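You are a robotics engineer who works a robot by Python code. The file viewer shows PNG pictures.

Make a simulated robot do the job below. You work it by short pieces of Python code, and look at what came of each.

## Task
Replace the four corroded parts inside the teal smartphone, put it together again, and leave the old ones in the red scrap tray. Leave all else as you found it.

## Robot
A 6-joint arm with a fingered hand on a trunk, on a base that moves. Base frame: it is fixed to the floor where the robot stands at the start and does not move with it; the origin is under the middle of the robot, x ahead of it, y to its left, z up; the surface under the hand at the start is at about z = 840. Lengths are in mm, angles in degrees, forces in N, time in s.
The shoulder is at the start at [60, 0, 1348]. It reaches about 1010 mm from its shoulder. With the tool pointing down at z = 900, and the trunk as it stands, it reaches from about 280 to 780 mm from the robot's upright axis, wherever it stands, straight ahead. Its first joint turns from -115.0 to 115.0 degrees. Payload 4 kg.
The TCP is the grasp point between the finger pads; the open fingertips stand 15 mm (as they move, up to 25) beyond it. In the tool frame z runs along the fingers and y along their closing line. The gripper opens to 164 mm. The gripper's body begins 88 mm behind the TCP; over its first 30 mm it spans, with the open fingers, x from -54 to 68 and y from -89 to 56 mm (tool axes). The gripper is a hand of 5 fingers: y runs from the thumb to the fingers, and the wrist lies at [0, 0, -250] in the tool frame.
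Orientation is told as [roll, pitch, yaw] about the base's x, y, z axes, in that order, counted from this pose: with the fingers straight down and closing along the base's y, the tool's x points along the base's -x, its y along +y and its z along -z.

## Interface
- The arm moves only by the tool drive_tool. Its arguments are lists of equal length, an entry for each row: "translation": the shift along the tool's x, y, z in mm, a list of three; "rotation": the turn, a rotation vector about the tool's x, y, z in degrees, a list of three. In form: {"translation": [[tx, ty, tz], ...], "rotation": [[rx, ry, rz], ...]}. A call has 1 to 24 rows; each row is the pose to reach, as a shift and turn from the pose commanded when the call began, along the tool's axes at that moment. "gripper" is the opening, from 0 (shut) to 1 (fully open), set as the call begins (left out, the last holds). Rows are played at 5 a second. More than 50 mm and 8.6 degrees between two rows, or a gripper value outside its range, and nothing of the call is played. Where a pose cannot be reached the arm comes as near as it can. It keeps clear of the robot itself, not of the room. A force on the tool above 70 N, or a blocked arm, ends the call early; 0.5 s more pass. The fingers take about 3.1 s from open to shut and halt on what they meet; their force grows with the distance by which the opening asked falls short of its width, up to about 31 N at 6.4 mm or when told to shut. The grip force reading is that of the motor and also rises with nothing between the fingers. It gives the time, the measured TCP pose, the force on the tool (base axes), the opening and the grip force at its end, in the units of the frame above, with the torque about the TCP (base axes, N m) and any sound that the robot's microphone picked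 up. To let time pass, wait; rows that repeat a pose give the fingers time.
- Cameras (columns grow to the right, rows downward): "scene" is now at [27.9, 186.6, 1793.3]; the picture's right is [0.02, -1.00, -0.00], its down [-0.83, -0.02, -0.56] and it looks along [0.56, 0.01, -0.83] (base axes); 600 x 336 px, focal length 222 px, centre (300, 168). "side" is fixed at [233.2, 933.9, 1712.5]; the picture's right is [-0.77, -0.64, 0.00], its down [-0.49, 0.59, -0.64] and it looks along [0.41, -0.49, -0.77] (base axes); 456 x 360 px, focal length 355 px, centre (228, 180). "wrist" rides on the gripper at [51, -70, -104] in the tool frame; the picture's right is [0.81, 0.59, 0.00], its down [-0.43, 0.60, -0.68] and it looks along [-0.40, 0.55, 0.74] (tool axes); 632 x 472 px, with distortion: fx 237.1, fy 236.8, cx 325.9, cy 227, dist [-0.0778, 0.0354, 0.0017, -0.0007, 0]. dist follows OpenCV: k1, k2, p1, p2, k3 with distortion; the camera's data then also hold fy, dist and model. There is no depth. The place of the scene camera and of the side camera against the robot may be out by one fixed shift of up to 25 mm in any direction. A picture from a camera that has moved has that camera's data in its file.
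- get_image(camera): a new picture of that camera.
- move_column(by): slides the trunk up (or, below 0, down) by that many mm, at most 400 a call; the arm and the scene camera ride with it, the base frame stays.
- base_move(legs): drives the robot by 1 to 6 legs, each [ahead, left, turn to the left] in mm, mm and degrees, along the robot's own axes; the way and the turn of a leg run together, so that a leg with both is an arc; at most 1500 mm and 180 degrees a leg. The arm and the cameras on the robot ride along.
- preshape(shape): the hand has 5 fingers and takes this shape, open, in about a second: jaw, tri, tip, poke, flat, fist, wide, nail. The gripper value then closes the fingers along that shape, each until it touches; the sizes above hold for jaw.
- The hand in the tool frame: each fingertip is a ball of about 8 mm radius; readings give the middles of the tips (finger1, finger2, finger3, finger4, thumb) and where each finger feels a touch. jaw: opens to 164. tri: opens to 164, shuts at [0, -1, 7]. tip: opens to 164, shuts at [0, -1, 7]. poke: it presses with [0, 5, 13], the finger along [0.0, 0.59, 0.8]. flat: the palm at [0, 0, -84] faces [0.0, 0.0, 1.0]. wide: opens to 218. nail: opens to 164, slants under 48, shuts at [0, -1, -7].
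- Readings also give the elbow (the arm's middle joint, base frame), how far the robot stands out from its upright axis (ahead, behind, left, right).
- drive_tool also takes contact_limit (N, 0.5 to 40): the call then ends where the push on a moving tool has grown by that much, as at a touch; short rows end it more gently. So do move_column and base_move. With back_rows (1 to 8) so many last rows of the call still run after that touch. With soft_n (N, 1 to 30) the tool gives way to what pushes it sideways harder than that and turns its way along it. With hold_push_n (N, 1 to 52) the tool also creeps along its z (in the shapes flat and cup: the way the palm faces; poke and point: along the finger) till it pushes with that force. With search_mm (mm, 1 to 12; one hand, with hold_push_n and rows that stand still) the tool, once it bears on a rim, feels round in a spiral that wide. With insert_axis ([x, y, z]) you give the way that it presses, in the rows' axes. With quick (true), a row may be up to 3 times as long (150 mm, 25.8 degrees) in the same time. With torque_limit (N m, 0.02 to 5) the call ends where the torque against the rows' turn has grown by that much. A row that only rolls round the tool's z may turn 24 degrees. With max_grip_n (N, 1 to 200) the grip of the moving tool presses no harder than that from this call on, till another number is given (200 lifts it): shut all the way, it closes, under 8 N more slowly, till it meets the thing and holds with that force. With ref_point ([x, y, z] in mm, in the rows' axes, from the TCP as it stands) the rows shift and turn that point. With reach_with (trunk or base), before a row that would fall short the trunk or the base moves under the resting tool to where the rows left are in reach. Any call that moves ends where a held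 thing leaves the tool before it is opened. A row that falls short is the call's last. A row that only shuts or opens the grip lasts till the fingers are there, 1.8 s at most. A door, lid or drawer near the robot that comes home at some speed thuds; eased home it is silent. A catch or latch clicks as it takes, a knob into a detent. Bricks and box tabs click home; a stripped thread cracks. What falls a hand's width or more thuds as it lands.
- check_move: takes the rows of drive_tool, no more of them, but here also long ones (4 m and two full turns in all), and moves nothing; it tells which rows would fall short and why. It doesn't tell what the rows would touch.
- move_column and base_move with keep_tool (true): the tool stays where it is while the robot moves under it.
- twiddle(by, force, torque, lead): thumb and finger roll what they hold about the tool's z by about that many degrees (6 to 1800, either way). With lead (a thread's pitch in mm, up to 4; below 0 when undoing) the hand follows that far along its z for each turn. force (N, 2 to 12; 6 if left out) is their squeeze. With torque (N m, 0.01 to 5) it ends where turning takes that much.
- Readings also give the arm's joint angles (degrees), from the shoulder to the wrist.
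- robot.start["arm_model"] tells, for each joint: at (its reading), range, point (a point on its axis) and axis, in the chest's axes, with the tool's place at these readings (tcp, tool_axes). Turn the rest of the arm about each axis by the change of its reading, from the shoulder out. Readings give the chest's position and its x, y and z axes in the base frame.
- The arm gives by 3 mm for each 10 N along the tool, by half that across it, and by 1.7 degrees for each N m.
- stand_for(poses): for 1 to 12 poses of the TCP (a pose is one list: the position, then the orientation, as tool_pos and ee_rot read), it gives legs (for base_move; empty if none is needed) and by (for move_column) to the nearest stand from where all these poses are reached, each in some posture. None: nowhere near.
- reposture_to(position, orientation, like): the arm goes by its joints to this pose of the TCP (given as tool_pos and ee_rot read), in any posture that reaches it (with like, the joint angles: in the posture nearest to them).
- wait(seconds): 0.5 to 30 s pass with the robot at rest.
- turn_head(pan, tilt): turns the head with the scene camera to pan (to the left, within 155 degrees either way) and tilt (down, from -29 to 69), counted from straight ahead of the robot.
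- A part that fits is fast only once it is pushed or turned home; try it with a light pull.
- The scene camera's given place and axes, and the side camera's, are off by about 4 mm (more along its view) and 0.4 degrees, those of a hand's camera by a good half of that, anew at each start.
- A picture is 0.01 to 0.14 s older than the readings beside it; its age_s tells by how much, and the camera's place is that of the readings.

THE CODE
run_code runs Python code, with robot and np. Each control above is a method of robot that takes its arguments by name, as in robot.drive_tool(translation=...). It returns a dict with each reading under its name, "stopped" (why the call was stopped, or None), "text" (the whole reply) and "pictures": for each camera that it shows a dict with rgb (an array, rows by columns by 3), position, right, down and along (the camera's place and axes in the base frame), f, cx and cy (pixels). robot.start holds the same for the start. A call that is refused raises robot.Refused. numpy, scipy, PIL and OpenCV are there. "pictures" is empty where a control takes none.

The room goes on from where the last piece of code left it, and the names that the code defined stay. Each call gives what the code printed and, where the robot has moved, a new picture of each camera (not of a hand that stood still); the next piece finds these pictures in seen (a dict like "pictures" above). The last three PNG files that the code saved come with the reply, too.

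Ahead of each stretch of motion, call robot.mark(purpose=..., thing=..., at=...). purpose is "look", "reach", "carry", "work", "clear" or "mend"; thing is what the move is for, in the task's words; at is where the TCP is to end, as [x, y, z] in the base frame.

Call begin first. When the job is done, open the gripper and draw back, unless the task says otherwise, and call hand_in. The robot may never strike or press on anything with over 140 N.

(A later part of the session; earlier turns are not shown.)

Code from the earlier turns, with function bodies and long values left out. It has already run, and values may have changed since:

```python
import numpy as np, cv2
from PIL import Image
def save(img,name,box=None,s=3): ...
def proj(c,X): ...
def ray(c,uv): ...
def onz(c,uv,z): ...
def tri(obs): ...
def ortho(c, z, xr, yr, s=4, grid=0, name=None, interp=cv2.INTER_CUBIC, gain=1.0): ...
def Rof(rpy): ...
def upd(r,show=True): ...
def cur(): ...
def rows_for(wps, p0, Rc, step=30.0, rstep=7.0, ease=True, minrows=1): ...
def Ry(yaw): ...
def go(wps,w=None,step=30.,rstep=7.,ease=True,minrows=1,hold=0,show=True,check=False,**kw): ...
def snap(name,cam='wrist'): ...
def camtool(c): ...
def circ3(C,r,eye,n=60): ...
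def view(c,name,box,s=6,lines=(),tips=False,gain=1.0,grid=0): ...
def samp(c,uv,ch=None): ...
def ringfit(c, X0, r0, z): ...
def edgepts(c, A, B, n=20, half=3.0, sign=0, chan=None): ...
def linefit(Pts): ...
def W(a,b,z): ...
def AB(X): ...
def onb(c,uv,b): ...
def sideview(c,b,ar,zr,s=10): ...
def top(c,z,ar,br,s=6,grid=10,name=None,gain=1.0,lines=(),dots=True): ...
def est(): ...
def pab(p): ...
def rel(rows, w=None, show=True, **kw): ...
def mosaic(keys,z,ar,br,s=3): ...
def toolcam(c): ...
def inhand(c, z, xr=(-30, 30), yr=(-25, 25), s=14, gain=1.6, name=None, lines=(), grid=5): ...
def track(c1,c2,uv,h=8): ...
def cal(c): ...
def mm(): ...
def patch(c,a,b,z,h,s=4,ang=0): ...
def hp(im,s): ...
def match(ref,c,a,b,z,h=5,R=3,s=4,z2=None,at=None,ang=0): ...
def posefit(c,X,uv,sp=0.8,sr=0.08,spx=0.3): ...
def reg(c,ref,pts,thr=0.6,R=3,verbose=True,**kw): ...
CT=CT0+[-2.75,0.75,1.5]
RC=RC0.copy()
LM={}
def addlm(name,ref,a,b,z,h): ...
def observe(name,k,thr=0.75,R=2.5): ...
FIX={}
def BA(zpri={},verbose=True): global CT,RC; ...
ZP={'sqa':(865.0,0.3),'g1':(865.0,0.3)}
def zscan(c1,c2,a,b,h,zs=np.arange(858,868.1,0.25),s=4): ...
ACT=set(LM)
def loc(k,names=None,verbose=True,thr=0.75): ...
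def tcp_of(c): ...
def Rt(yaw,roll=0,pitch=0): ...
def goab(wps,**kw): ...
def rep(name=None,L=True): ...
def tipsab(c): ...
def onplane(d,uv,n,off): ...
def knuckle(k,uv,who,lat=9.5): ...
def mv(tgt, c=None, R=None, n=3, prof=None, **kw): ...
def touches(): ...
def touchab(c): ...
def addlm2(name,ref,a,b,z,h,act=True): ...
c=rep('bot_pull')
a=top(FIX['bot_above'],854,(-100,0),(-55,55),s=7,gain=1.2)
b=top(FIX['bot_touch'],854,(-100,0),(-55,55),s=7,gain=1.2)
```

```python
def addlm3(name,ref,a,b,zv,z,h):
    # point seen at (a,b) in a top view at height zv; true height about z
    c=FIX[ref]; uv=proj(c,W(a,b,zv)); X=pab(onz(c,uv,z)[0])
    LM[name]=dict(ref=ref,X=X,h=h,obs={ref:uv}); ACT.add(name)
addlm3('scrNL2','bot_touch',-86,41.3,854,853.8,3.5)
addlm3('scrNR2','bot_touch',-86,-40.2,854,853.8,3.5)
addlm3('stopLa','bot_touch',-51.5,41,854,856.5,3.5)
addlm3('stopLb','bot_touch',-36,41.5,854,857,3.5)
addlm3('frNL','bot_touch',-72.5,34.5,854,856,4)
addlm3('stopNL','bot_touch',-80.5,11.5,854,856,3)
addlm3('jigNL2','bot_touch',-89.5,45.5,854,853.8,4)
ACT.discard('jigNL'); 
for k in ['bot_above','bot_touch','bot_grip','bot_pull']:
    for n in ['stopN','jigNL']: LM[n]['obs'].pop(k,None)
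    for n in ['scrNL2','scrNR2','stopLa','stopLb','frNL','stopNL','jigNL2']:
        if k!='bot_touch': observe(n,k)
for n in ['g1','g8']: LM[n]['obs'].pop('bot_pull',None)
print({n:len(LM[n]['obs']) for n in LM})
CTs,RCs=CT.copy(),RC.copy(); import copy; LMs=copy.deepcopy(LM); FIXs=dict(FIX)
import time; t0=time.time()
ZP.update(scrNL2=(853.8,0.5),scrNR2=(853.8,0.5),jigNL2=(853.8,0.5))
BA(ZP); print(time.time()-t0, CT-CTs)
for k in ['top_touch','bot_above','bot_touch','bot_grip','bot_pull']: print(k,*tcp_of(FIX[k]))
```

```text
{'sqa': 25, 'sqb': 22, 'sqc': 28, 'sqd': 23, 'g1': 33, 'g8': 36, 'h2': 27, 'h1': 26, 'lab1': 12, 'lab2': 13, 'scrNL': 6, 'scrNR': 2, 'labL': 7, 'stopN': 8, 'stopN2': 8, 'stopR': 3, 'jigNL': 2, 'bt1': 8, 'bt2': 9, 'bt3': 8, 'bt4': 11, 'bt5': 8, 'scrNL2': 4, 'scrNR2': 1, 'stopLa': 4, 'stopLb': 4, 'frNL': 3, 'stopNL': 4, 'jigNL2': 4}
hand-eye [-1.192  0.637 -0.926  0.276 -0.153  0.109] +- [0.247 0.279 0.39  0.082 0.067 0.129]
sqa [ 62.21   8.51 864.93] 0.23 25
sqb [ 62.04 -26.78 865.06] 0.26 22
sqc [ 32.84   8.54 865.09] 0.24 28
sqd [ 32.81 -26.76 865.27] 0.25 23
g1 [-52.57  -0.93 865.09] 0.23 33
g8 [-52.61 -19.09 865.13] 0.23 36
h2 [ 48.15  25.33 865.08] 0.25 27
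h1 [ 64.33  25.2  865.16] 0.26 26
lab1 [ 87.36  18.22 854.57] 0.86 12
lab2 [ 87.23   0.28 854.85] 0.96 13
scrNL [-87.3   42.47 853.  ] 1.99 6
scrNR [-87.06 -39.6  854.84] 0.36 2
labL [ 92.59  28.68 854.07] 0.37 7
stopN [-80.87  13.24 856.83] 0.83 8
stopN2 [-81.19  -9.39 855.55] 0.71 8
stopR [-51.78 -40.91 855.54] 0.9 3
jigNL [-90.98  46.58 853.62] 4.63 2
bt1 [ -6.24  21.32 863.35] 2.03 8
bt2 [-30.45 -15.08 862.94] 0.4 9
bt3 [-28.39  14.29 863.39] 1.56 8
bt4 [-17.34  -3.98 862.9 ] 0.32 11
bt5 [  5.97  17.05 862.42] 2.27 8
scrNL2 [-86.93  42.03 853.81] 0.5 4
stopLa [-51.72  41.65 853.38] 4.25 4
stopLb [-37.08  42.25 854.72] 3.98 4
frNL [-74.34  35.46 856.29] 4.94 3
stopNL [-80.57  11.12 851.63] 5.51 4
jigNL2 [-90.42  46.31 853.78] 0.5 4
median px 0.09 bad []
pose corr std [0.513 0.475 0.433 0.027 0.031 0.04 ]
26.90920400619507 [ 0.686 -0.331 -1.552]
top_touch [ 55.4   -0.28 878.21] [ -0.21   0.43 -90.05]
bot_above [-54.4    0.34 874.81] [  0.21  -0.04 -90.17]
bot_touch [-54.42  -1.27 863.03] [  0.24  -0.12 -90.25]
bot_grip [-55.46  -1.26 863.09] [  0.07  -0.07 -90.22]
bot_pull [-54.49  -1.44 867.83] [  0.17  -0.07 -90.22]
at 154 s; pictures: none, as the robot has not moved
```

```python
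CT[:]=CTs; RC[:]=RCs; LM.clear(); LM.update(copy.deepcopy(LMs)); FIX.clear(); FIX.update(FIXs)
ACT.discard('scrNR2')
c=loc('bot_pull'); loc('bot_above')
robot.mark(purpose='mend',thing='grip the loose bottom plate again',at=W(-60,0.5,862).tolist())
mv((-59.9,0.3,868),c,R=Rt(-91.7),prof=[(0.2,0),(0.6,0),(0.9,0.3),(1,1)],w=38,max_grip_n=200)
c=rep('bot2_above'); print(tipsab(c))
top(c,864.7,(-100,0),(-50,50),s=9,name='v2.png',gain=1.2);
```

```text
loc bot_pull 5 tcp [-53.75  -1.45 867.97] [  0.2   -0.1  -90.26] res {'jigNL2': 0.1, 'scrNL2': 0.1, 'stopLa': 0.1, 'stopLb': 0.1, 'stopNL': 0.2}
loc bot_above 8 tcp [-53.54   0.32 874.58] [  0.2   -0.1  -90.15] res {'bt2': 0.1, 'bt4': 0.3, 'frNL': 0.1, 'jigNL2': 0.1, 'scrNL2': 0.2, 'stopLa': 0.1, 'stopLb': 0.2, 'stopNL': 0.2}
cmd d [-6.15  1.75  0.03]
t 155.1 pos [574.8, 94.1, 868.4] rot [0.0, -0.1, -101.6] F [-0.3, -0.6, 0.8] M [0.02, -0.03, -0.01] w 37.1 g 0.0 stop None
   > joints allow a turn about the tool's z of: [160.0, -180.0]
at [-60.71  -0.58 868.4 ] yaw -91.55 tips [[113.0, -36.9, -10.8], [16.0, 22.1, -7.1], [-15.8, 22.4, -7.2], [-111.8, -36.9, -9.7], [0.7, -26.8, -7.1]]
loc bot2_above 8 tcp [-60.39  -0.14 867.52] [  0.01  -0.09 -91.55] res {'bt4': 0.3, 'frNL': 0.5, 'jigNL2': 0.1, 'scrNL2': 0.1, 'scrNR': 0.6, 'stopLa': 0.1, 'stopLb': 0.0, 'stopNL': 0.2}
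[[ -94.22  113.84  878.14]
 [ -37.86   15.27  874.6 ]
 [ -38.42  -16.53  874.75]
 [-100.3  -110.88  877.4 ]
 [ -87.16    1.3   874.62]]
at 155 s; pictures: scene, wrist, side, v2.png
```

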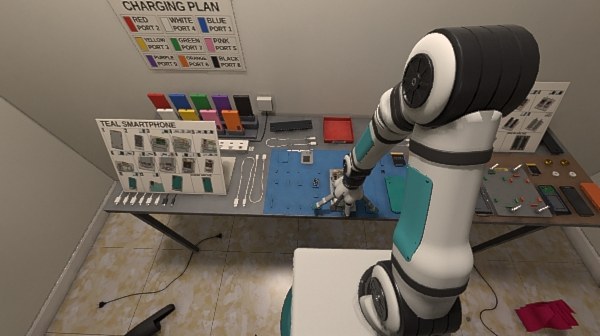

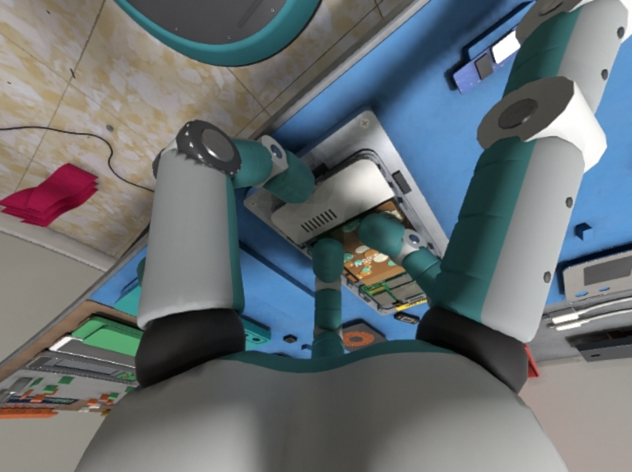

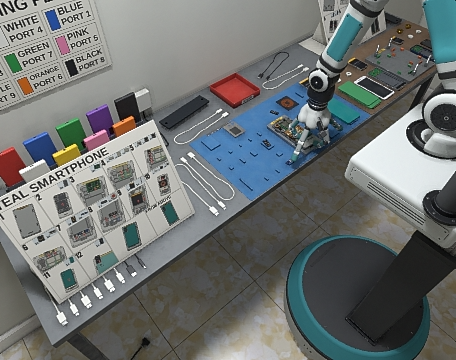

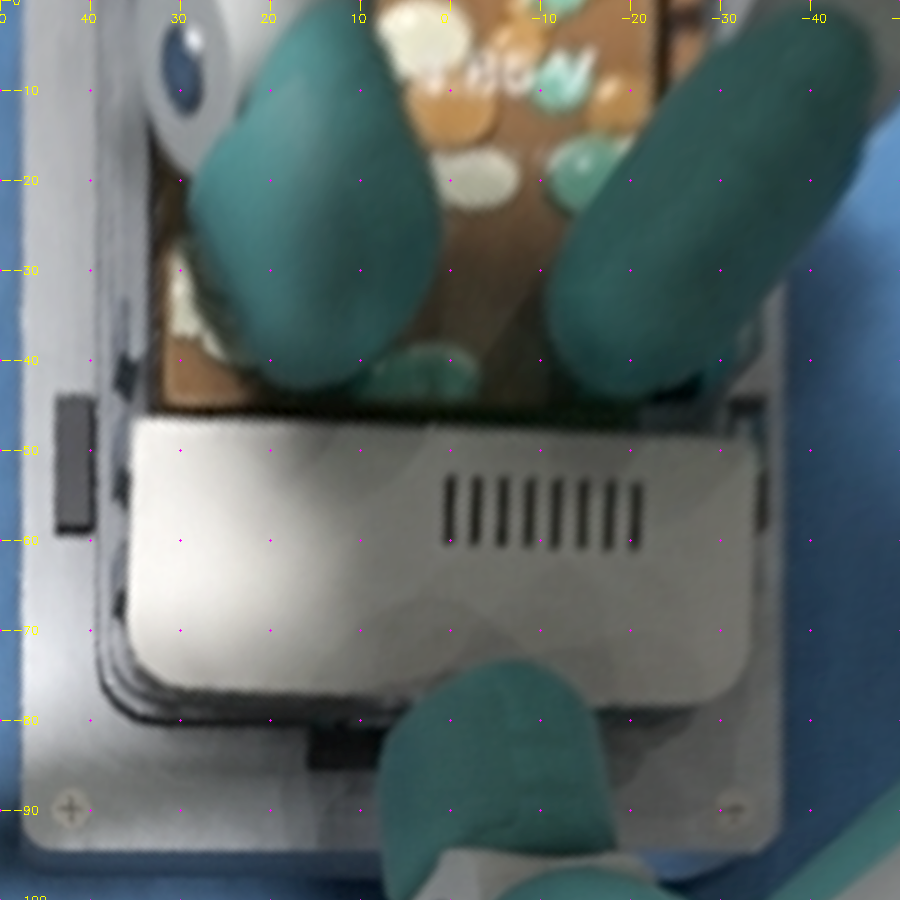

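```python
rel([(0.4,0.2,-2),(0.7,0.4,-3.3),(0.7,0.4,-4),(0.7,0.4,-4.7),(0.7,0.4,-5.4),(0.7,0.4,-6.1),(0.7,0.4,-6.8)],contact_limit=2.5)
c=rep('bot2_touch'); touchab(c)
rel([(0,0,-0.3),(0,0,-0.5),(0,0,-0.7),(0,0,-0.9),(0,0,-1.1),(0,0,-1.2),(0,0,-1.2)],w=20,max_grip_n=5)
c=rep('bot2_grip'); touchab(c); print(tipsab(c))
view(c,'v1.png',(200,60,460,280),s=5,gain=1.3)
```

```text
t 157.2 pos [574.9, 94.5, 862.8] rot [0.1, -0.1, -101.6] F [-0.3, 1.1, 0.1] M [-0.02, -0.01, 0.01] w 37.1 g 0.0 stop stopped in row 7: the force on the tool changed by as much as was asked; the commanded pose now lies on the row's line, as far along as the tool got
   > touch: [-, [16.3, 19.7, -0.1], -, -, -]
   > joints allow a turn about the tool's z of: [160.0, -180.0]
   > stopped in row 7: the force on the tool changed by as much as was asked; the commanded pose now lies on the row's line, as far along as the tool got
at [-60.68  -0.16 862.8 ] yaw -91.55 tips [[113.0, -36.9, -10.8], [16.0, 22.1, -7.1], [-15.8, 22.4, -7.2], [-111.8, -36.9, -9.7], [0.7, -26.8, -7.1]]
loc bot2_touch 9 tcp [-59.21   0.12 862.93] [  0.11  -0.09 -91.56] res {'bt4': 0.3, 'frNL': 0.4, 'jigNL2': 0.3, 'scrNL': 3.4, 'scrNL2': 0.2, 'scrNR': 0.4, 'stopLa': 0.2, 'stopLb': 0.0, 'stopNL': 0.1}
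  touch f2 [-39.07  15.88 863.04] off [ 0.3 -2.4  7. ]
t 159.3 pos [574.7, 94.6, 862.5] rot [0.1, -0.1, -101.5] F [-0.4, 0.2, 4.3] M [0.03, 0.02, 0.0] w 27.6 g 4.7 stop None
   > touch: [-, [12.1, 13.7, -2.0], [-11.5, 12.7, -0.9], -, [-0.2, -16.6, -1.4]]
   > joints allow a turn about the tool's z of: [160.0, -180.0]
at [-60.9  -0.1 862.5] yaw -91.45 tips [[93.8, -30.5, 3.0], [11.2, 18.4, -7.9], [-12.5, 18.0, -7.6], [-98.4, -31.7, 1.3], [0.5, -21.5, -8.2]]
loc bot2_grip 7 tcp [-59.36   0.21 862.75] [  0.1   -0.1  -91.45] res {'bt4': 0.1, 'jigNL2': 0.4, 'scrNL': 3.5, 'scrNL2': 0.1, 'stopLa': 0.1, 'stopLb': 0.1, 'stopNL': 0.1}
  touch f2 [-45.36  11.97 864.75] off [ 0.9 -4.7  5.9]
  touch f3 [-46.96 -11.6  863.69] off [ 1.  -5.3  6.7]
  touch th [-75.96   0.44 864.12] off [-0.7  4.9  6.8]
[[-87.47  94.75 859.54]
 [-40.7   10.96 870.66]
 [-41.7  -12.72 870.4 ]
 [-93.54 -97.36 861.56]
 [-80.86   1.27 870.91]]
at 159 s; pictures: scene, wrist, side, v1.png
```

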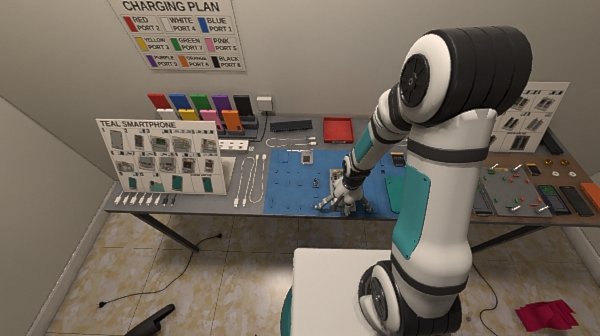

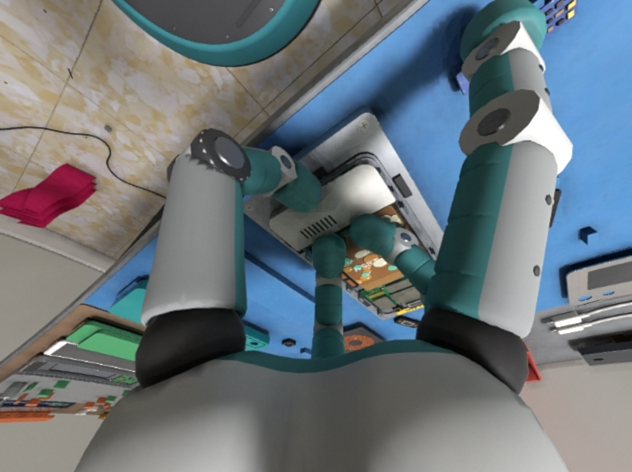

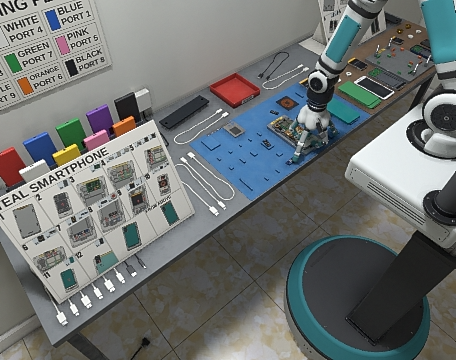

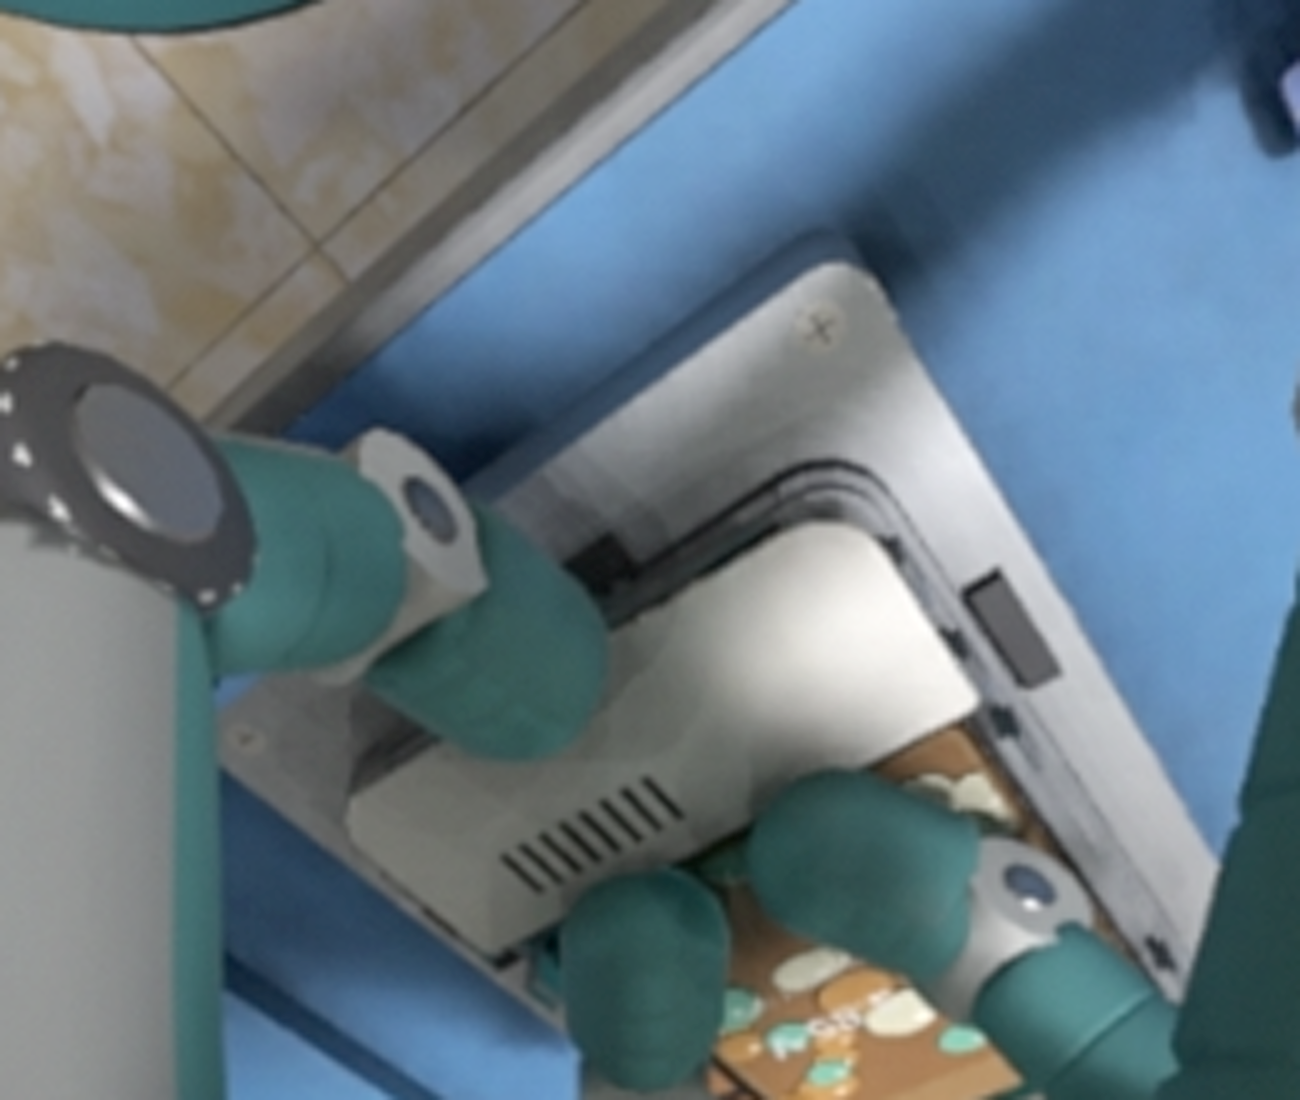

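```python
robot.mark(purpose='carry',thing='bottom plate to a free pad',at=W(36,177,848).tolist())
rel([(0,0,4),(0,0,12),(0,0,20),(0,0,28)])
c=rep('bot2_up'); touchab(c)
inhand(c,-2,xr=(-45,45),yr=(-35,30),s=9,name='v3.png',gain=1.3)
ims=[]
for k in ['bump_released','bump_overpad2','top2_up','bot2_up','bot_above','coil5_up']:
    cc=FIX.get(k) or cal(k)
    im=top(cc,848.5,(-20,110),(120,240),s=4,gain=1.2); cv2.putText(im,k,(40,500),0,0.6,(255,0,0),2); ims.append(im)
Image.fromarray(np.vstack([np.hstack(ims[:3]),np.hstack(ims[3:])])).save('v2.png')
```

```text
t 160.5 pos [574.9, 93.9, 890.6] rot [0.1, -0.1, -101.6] F [0.0, 0.1, -0.2] M [-0.05, 0.05, -0.04] w 26.8 g 4.8 stop None
   > touch: [-, [12.1, 13.2, -1.5], [-11.8, 13.3, -0.4], -, [0.7, -16.7, -1.2]]
   > joints allow a turn about the tool's z of: [160.0, -180.0]
at [-60.58  -0.75 890.6 ] yaw -91.55 tips [[93.8, -30.5, 3.0], [11.2, 18.4, -7.9], [-12.5, 18.0, -7.6], [-98.4, -31.7, 1.3], [0.5, -21.5, -8.2]]
loc bot2_up 7 tcp [-59.6   -0.04 889.85] [  0.1   -0.1  -91.56] res {'frNL': 0.1, 'jigNL2': 0.3, 'scrNL': 3.0, 'scrNL2': 0.2, 'stopLa': 0.3, 'stopLb': 0.1, 'stopNL': 0.1}
  touch f2 [-46.08  11.7  891.35] off [ 0.9 -5.2  6.4]
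  touch f3 [-46.63 -12.2  890.29] off [ 0.7 -4.7  7.2]
  touch th [-76.28   1.12 891.02] off [0.2 4.8 7. ]
at 160 s; pictures: scene, wrist, side, v3.png, v2.png
```

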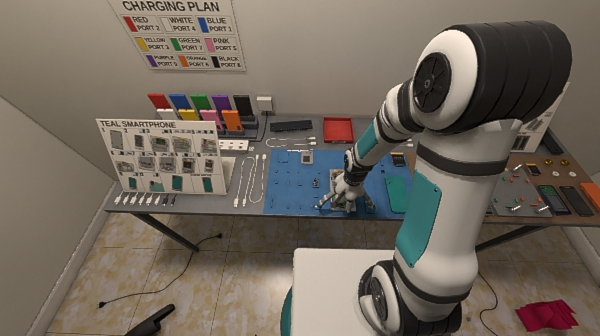

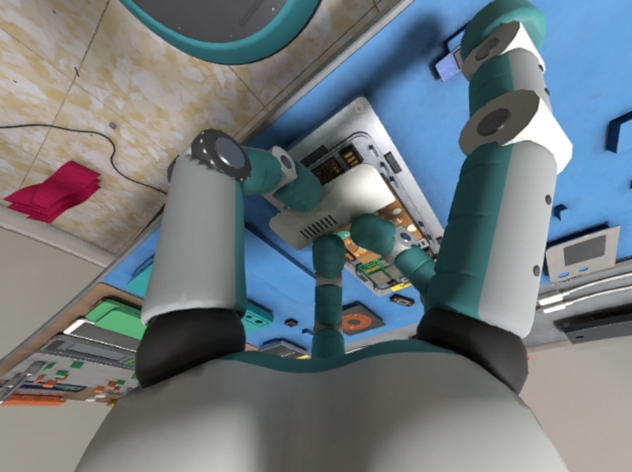

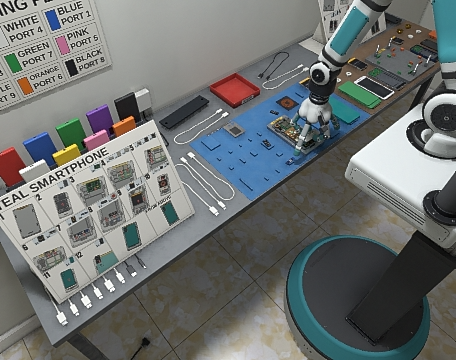

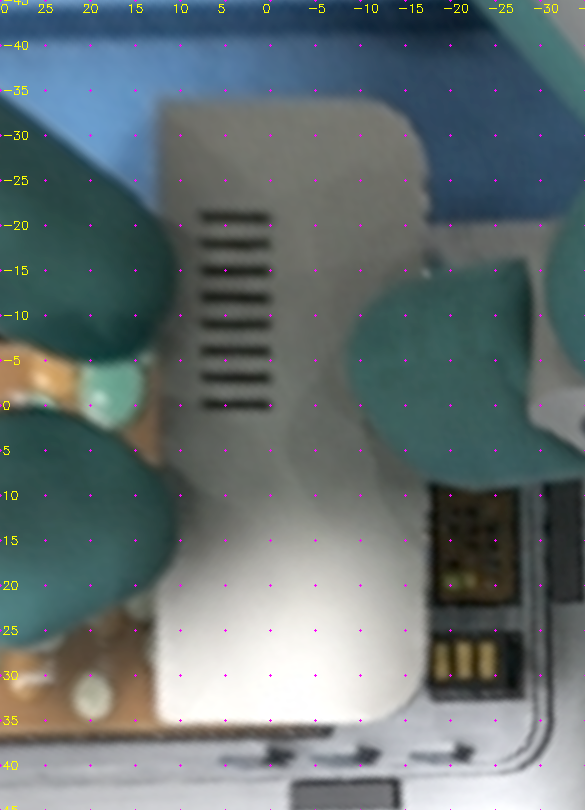

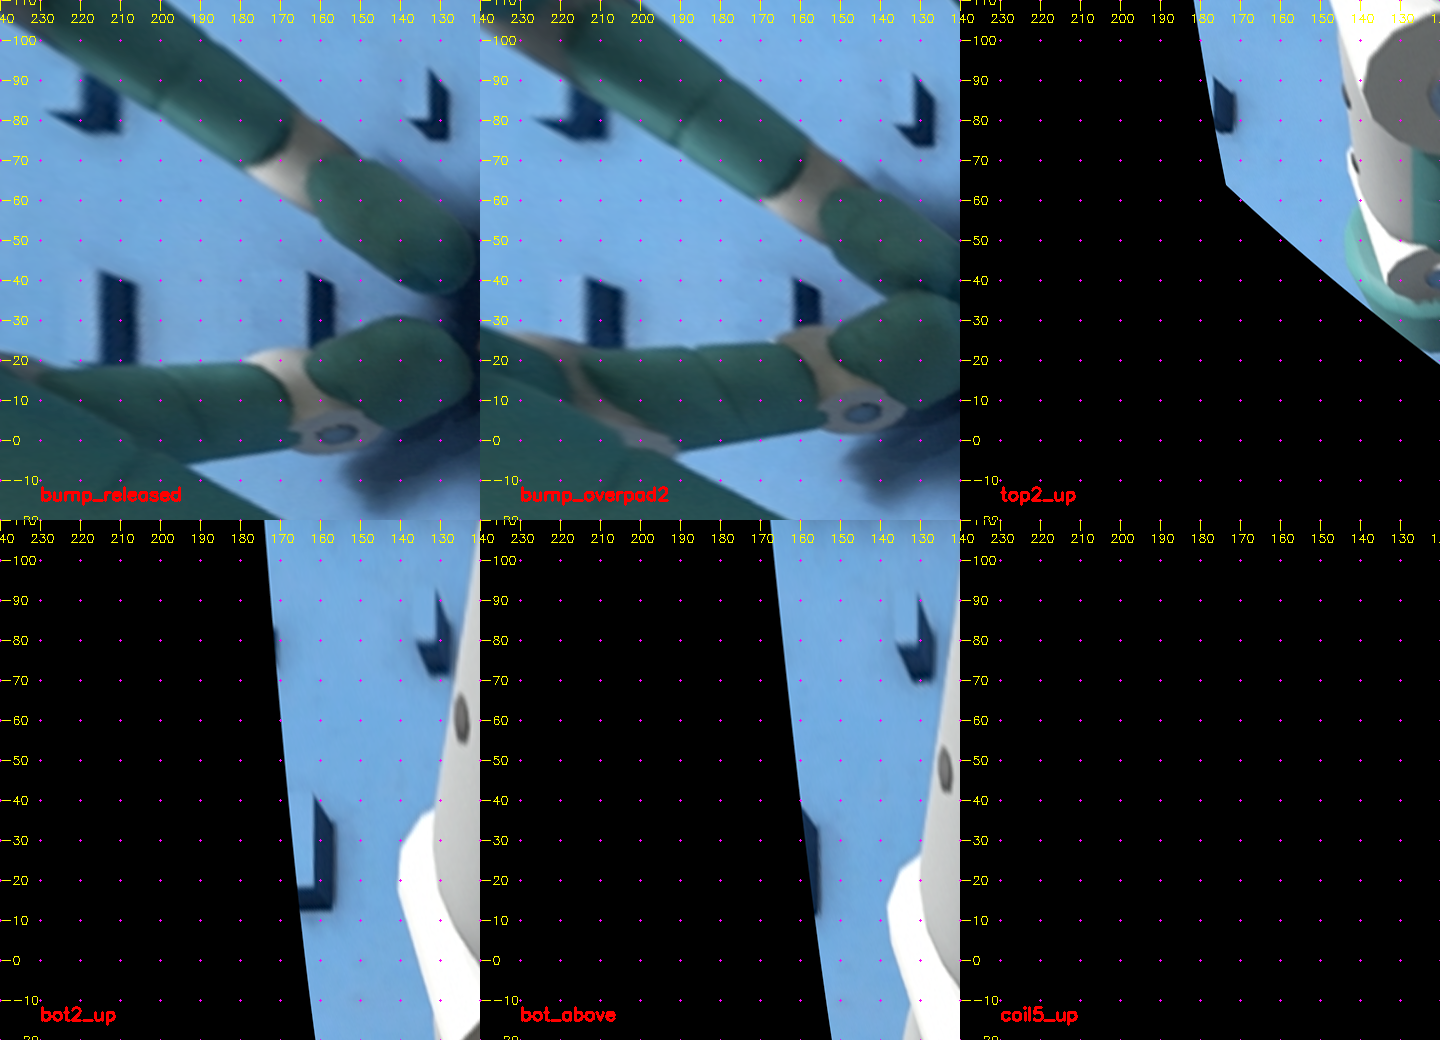

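```python
ACT.discard('scrNL')
robot.mark(purpose='carry',thing='bottom plate to a free pad',at=W(32.8,171.3,848.5).tolist())
goab([(0,110,890,-90.5),(32.8,171.3,861,-90)],step=22,rstep=8)
c=rep('bot_overpad',L=False); touchab(c)
view(c,'v1.png',(0,0,632,472),s=2,gain=1.2)
top(c,848.5,(-20,90),(115,230),s=7,name='v2.png',gain=1.3);
```

```text
t 163.9 pos [699.5, 245.8, 860.0] rot [0.1, 0.2, -100.2] F [-0.1, -0.1, 0.6] M [0.0, -0.03, 0.01] w 26.8 g 4.5 stop None
   > touch: [-, [11.9, 13.0, -1.3], [-11.8, 12.5, -1.3], -, [1.3, -17.2, -1.2]]
   > joints allow a turn about the tool's z of: [140.0, -200.0]
at [ 35.6  170.56 860.  ] yaw -90.15 tips [[93.8, -30.5, 3.0], [11.2, 18.4, -7.9], [-12.5, 18.0, -7.6], [-98.4, -31.7, 1.3], [0.5, -21.5, -8.2]]
  touch f2 [ 48.63 182.42 861.36] off [ 0.7 -5.4  6.6]
  touch f3 [ 48.07 158.72 861.28] off [ 0.7 -5.5  6.3]
  touch th [ 18.4  171.9  861.17] off [0.8 4.3 7. ]
at 164 s; pictures: scene, wrist, side, v1.png, v2.png
```

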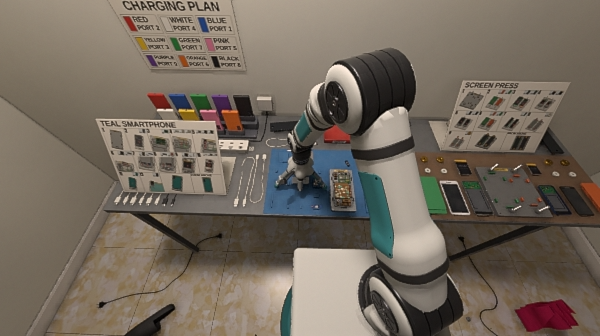

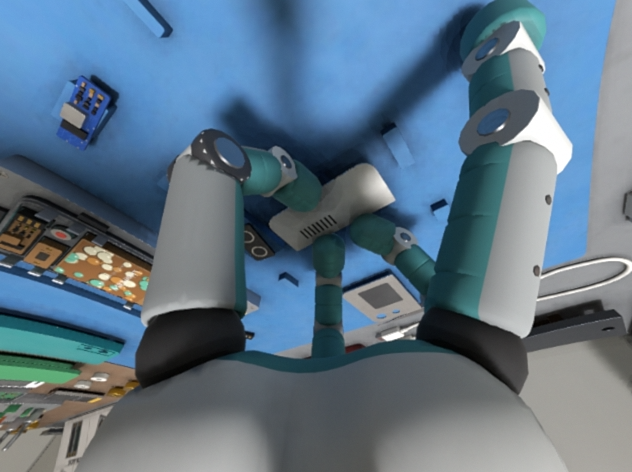

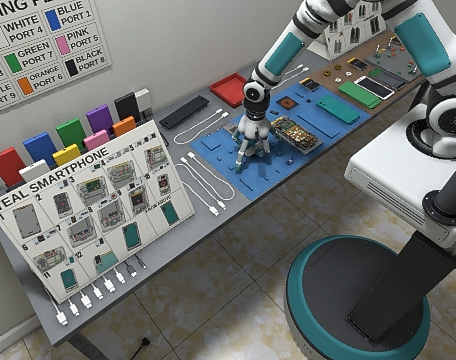

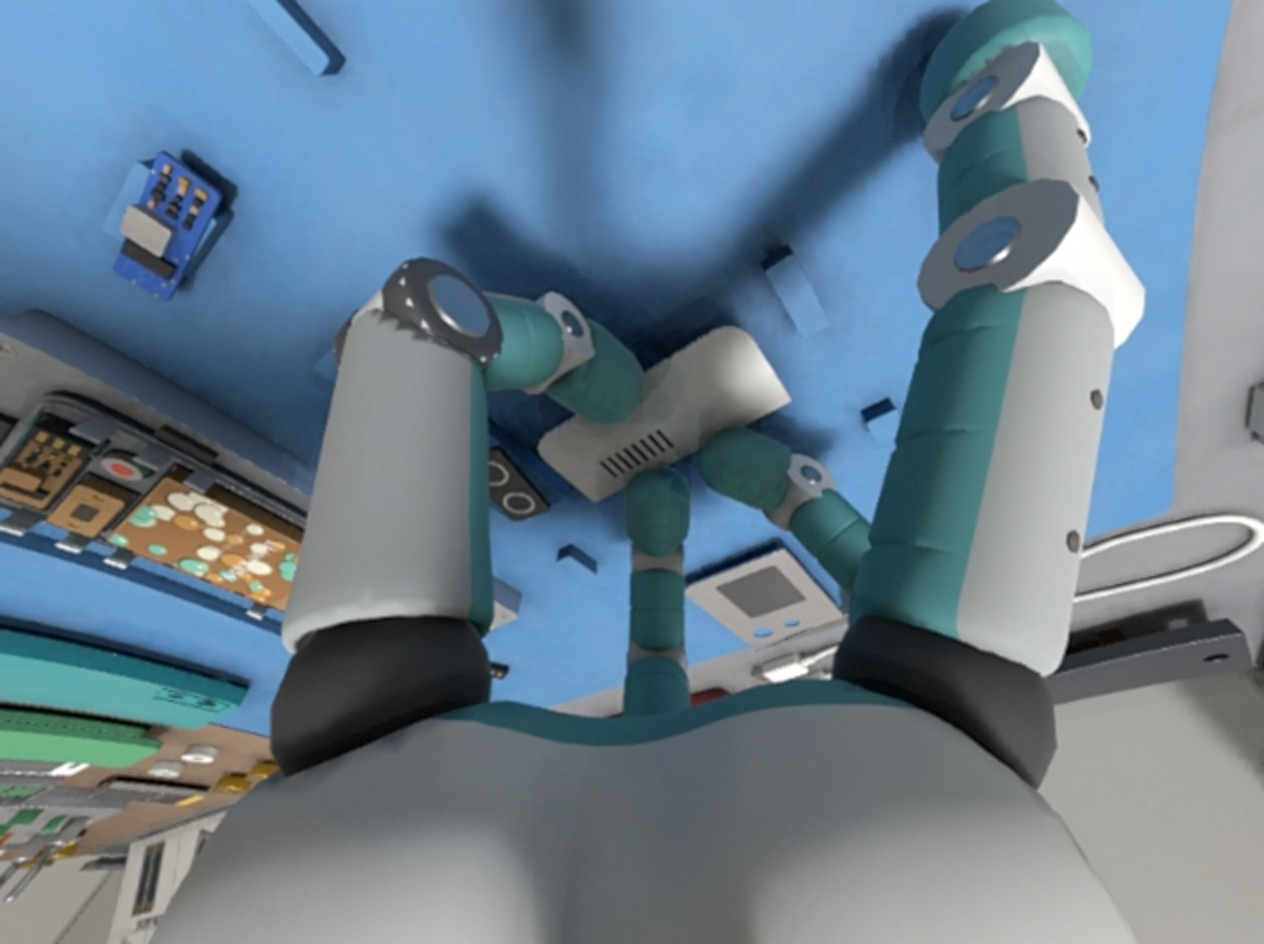

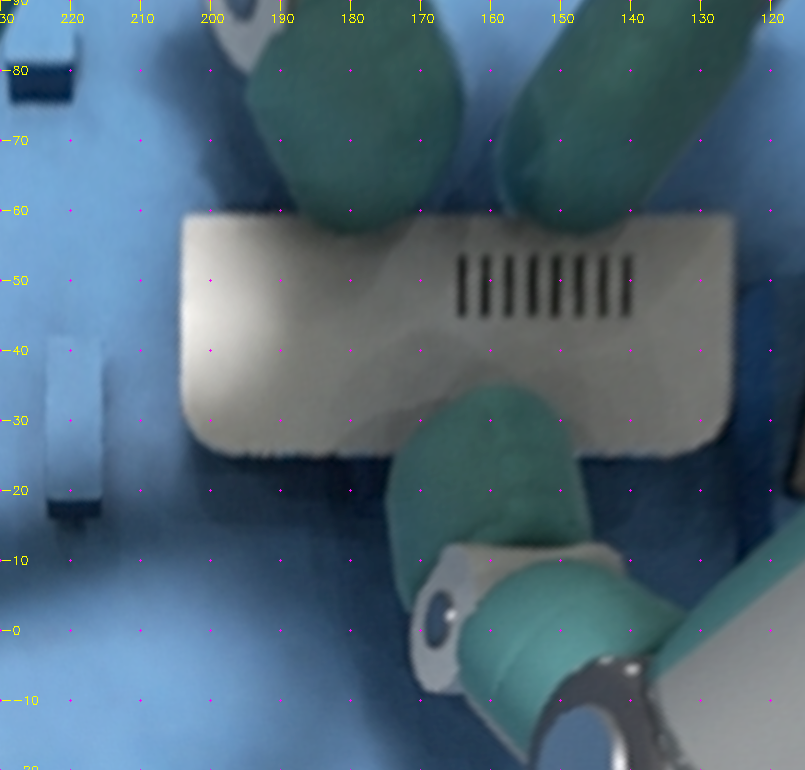

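```python
top(c,861,(-95,10),(-50,50),s=9,name='v1.png',gain=1.3)
rel([(-1.5,0.3,-3),(-2.5,0.5,-6),(-2.5,0.5,-8),(-2.5,0.5,-9.5),(-2.5,0.5,-10.5),(-2.5,0.5,-11.3),(-2.5,0.5,-12)],contact_limit=9)
c=rep('bot_onpad',L=False); touchab(c)
inhand(c,-1,xr=(-45,45),yr=(-35,30),s=9,name='v3.png',gain=1.3);
```

```text
t 165.6 pos [697.2, 249.6, 850.4] rot [0.0, 0.2, -100.2] F [1.0, -0.9, 2.5] M [0.07, 0.09, -0.01] w 26.8 g 5.0 stop None
   > touch: [[93.6, -29.7, 8.9], [12.6, 12.6, -0.6], [-11.8, 13.0, -1.3], [-97.7, -32.0, 7.4], [1.7, -17.1, -1.1]]
   > joints allow a turn about the tool's z of: [140.0, -200.0]
at [ 32.67 173.9  850.4 ] yaw -90.15 tips [[93.4, -30.5, 1.4], [11.2, 18.4, -7.9], [-12.5, 18.0, -7.6], [-98.4, -31.7, 1.3], [0.5, -21.5, -8.2]]
  touch f1 [  3.22 267.61 841.83] off [0.2 0.8 7.5]
  touch f2 [ 45.31 186.46 851.04] off [ 1.4 -5.8  7.3]
  touch f3 [ 45.64 162.06 851.66] off [ 0.7 -5.   6.3]
  touch f4 [  0.42  76.31 842.66] off [ 0.7 -0.3  6.1]
  touch th [ 15.58 175.64 851.51] off [1.2 4.4 7.1]
at 166 s; pictures: scene, wrist, side, v1.png, v3.png
```

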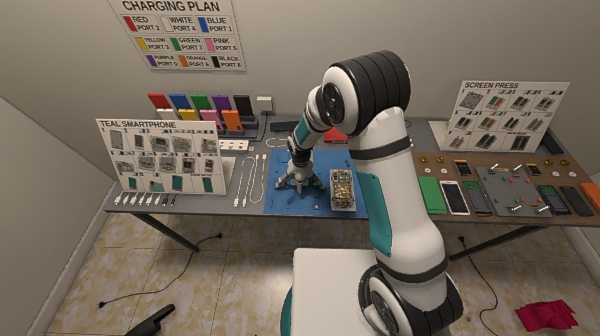

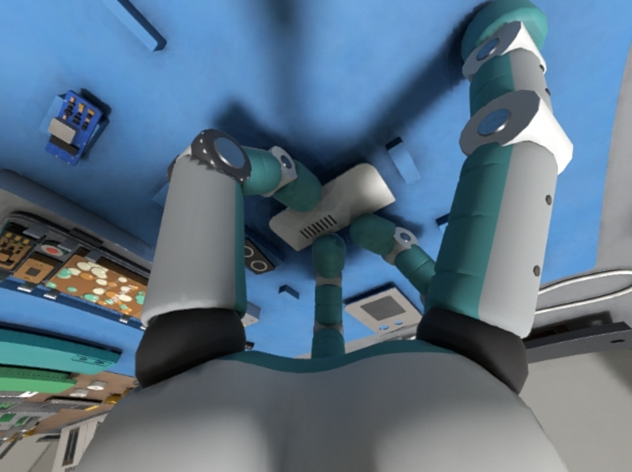

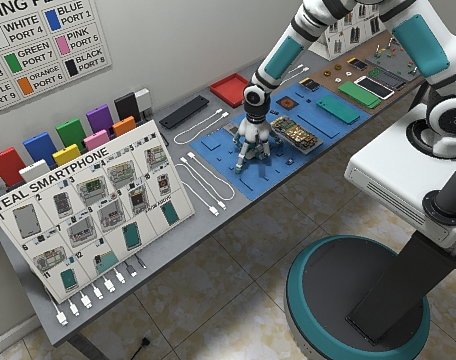

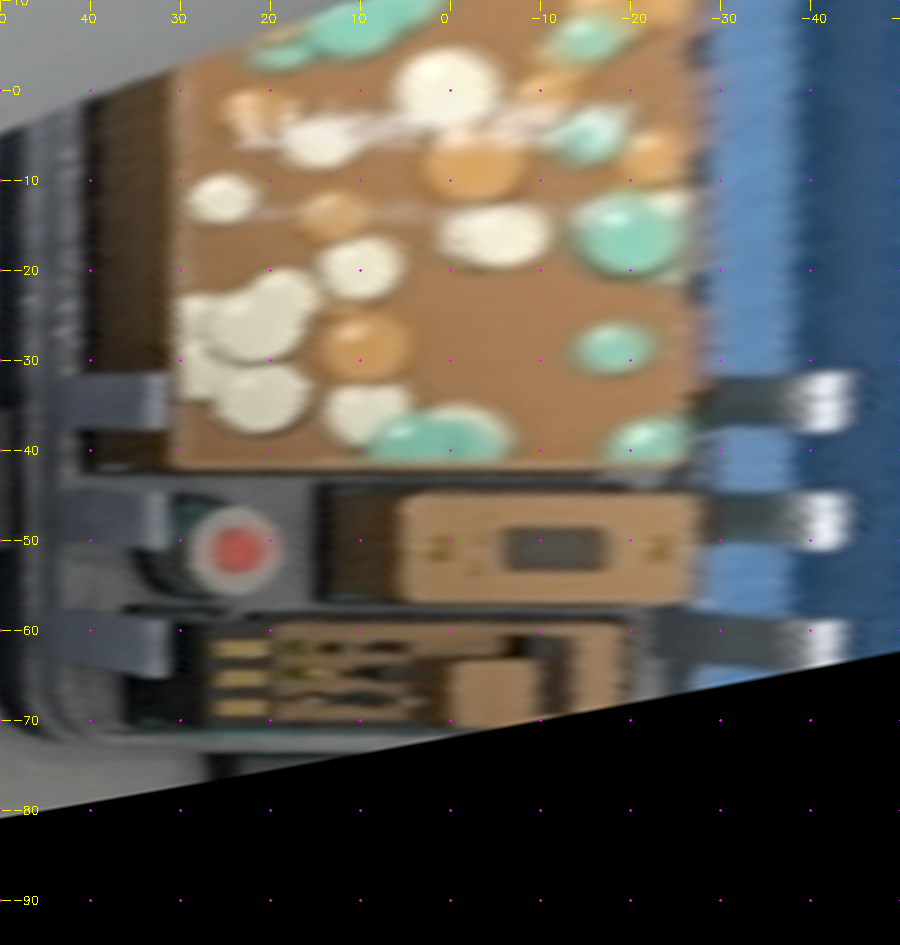

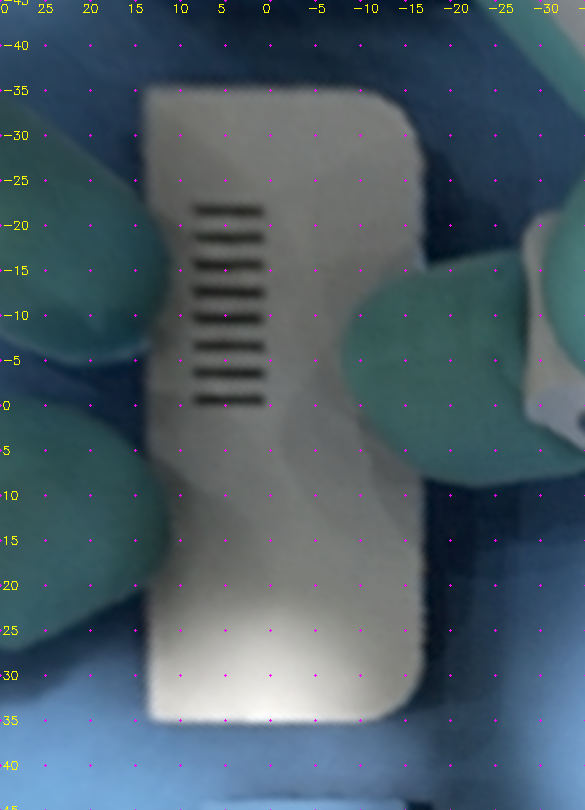

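```python
rel([(0,-0.3,-0.7),(0,-0.6,-1.4),(0,-0.8,-2.0),(0,-0.8,-2.4)],contact_limit=5)
c=rep('bot_onpad2',L=False); touchab(c)
robot.mark(purpose='clear',thing='bottom plate on its pad',at=W(32,172,875).tolist())
rel([(0,0,0.3),(0,0,0.8),(0,0,1.5),(0,0,4),(0,0,12),(-3,-6,24)],w=39,max_grip_n=200)
c=rep('bot_parked',L=False)
top(c,850,(-20,90),(115,230),s=7,name='v2.png',gain=1.3)
top(c,861,(-95,10),(-50,50),s=9,name='v1.png',gain=1.3);
```

```text
t 166.6 pos [696.0, 246.6, 849.2] rot [-0.3, 0.3, -100.3] F [0.7, 0.1, 6.6] M [0.01, 0.18, -0.01] w 26.8 g 5.2 stop None
   > touch: [[94.4, -30.9, 8.1], [12.8, 13.0, -0.5], [-12.1, 13.3, -1.3], [-98.8, -31.4, 7.1], [0.7, -16.4, -0.9]]
   > joints allow a turn about the tool's z of: [140.0, -200.0]
at [ 32.02 170.74 849.2 ] yaw -90.25 tips [[95.1, -30.6, 1.9], [11.2, 18.4, -7.9], [-12.5, 18.0, -7.6], [-98.4, -31.7, 1.3], [0.5, -21.5, -8.2]]
  touch f1 [  1.49 265.31 841.76] off [-0.7 -0.3  6.2]
  touch f2 [ 45.07 183.48 849.7 ] off [ 1.6 -5.4  7.4]
  touch f3 [ 45.27 158.57 850.37] off [ 0.4 -4.7  6.3]
  touch f4 [  0.15  72.11 841.75] off [-0.4  0.3  5.8]
  touch th [ 15.62 171.5  850.19] off [0.2 5.1 7.3]
t 169.8 pos [691.1, 242.3, 868.4] rot [-0.3, 0.4, -100.4] F [0.2, -0.8, -0.6] M [0.03, -0.03, 0.0] w 39.0 g 0.1 stop None
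   > joints allow a turn about the tool's z of: [140.0, -190.0]
at [ 27.94 165.65 868.4 ] yaw -90.35 tips [[112.9, -36.8, -10.9], [15.9, 22.5, -6.8], [-15.7, 22.8, -7.2], [-109.0, -36.3, -7.9], [-0.3, -27.8, -7.4]]
at 170 s; pictures: scene, wrist, side, v2.png, v1.png
```

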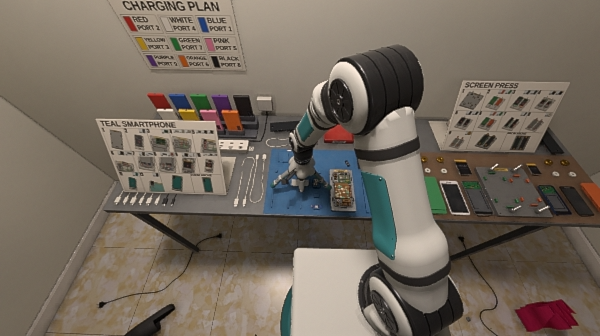

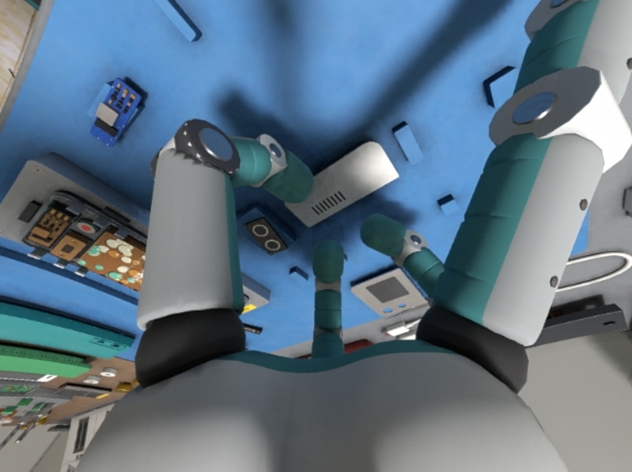

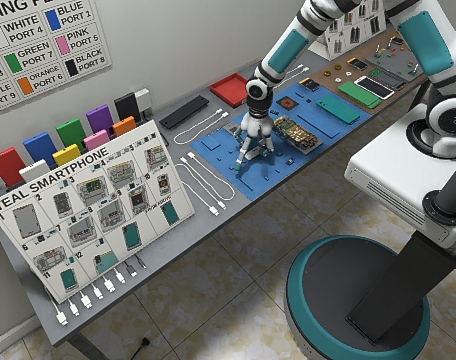

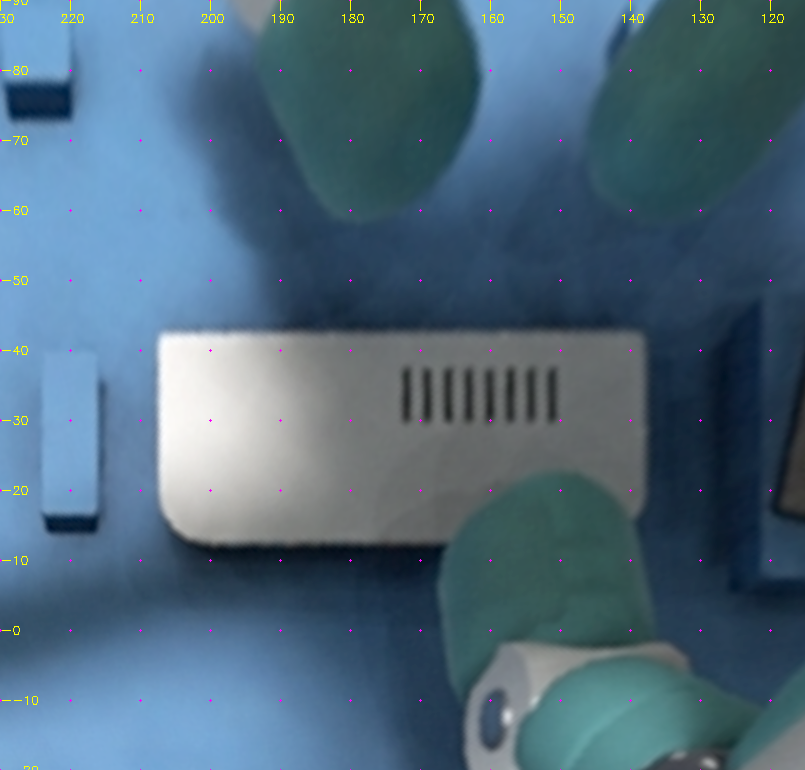

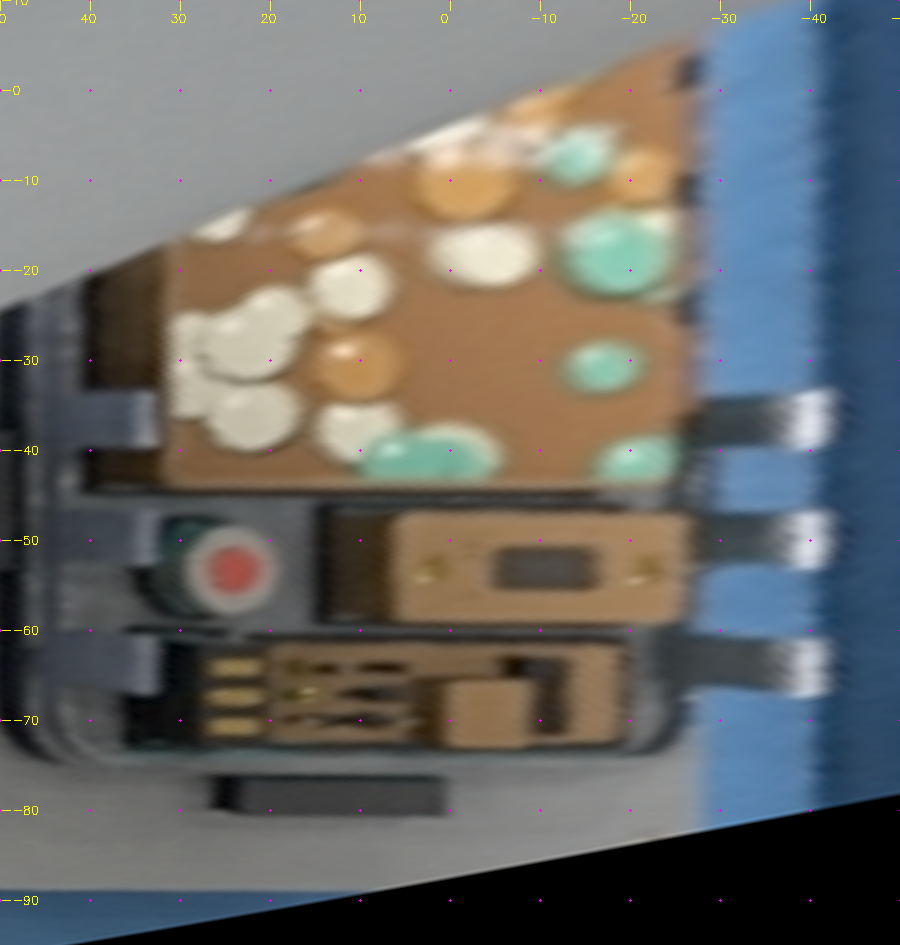

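```python
robot.mark(purpose='reach',thing='corroded battery',at=W(-11.5,0,877).tolist())
goab([(15,110,893,-122),(-11.5,0,900,-180)],step=22,rstep=9)
upd(robot.preshape(shape='tip'))
c=rep('in2'); 
view(c,'v1.png',(0,0,632,472),s=2,gain=1.2)
top(c,862,(-10,95),(-45,45),s=10,name='v2.png',gain=1.3)
top(c,861,(-90,15),(-45,45),s=10,name='v3.png',gain=1.3);
```

```text
Traceback (most recent call last):
  File "code94", line 2, in <module>
    goab([(15,110,893,-122),(-11.5,0,900,-180)],step=22,rstep=9)
    ~~~~^^^^^^^^^^^^^^^^^^^^^^^^^^^^^^^^^^^^^^^^^^^^^^^^^^^^^^^^
  File "code48", line 18, in goab
    def goab(wps,**kw): return go([(W(*w[:3]),Rt(*w[3:])) for w in wps],**kw)
                               ~~^^^^^^^^^^^^^^^^^^^^^^^^^^^^^^^^^^^^^^^^^^^^
  File "code5", line 33, in go
    return upd(robot.drive_tool(translation=tr,rotation=ro,**kw),show)
               ~~~~~~~~~~~~~~~~^^^^^^^^^^^^^^^^^^^^^^^^^^^^^^^^^
Refused: row 7 steps farther than a row can; nothing moved
at 170 s; pictures: scene, wrist, side
```

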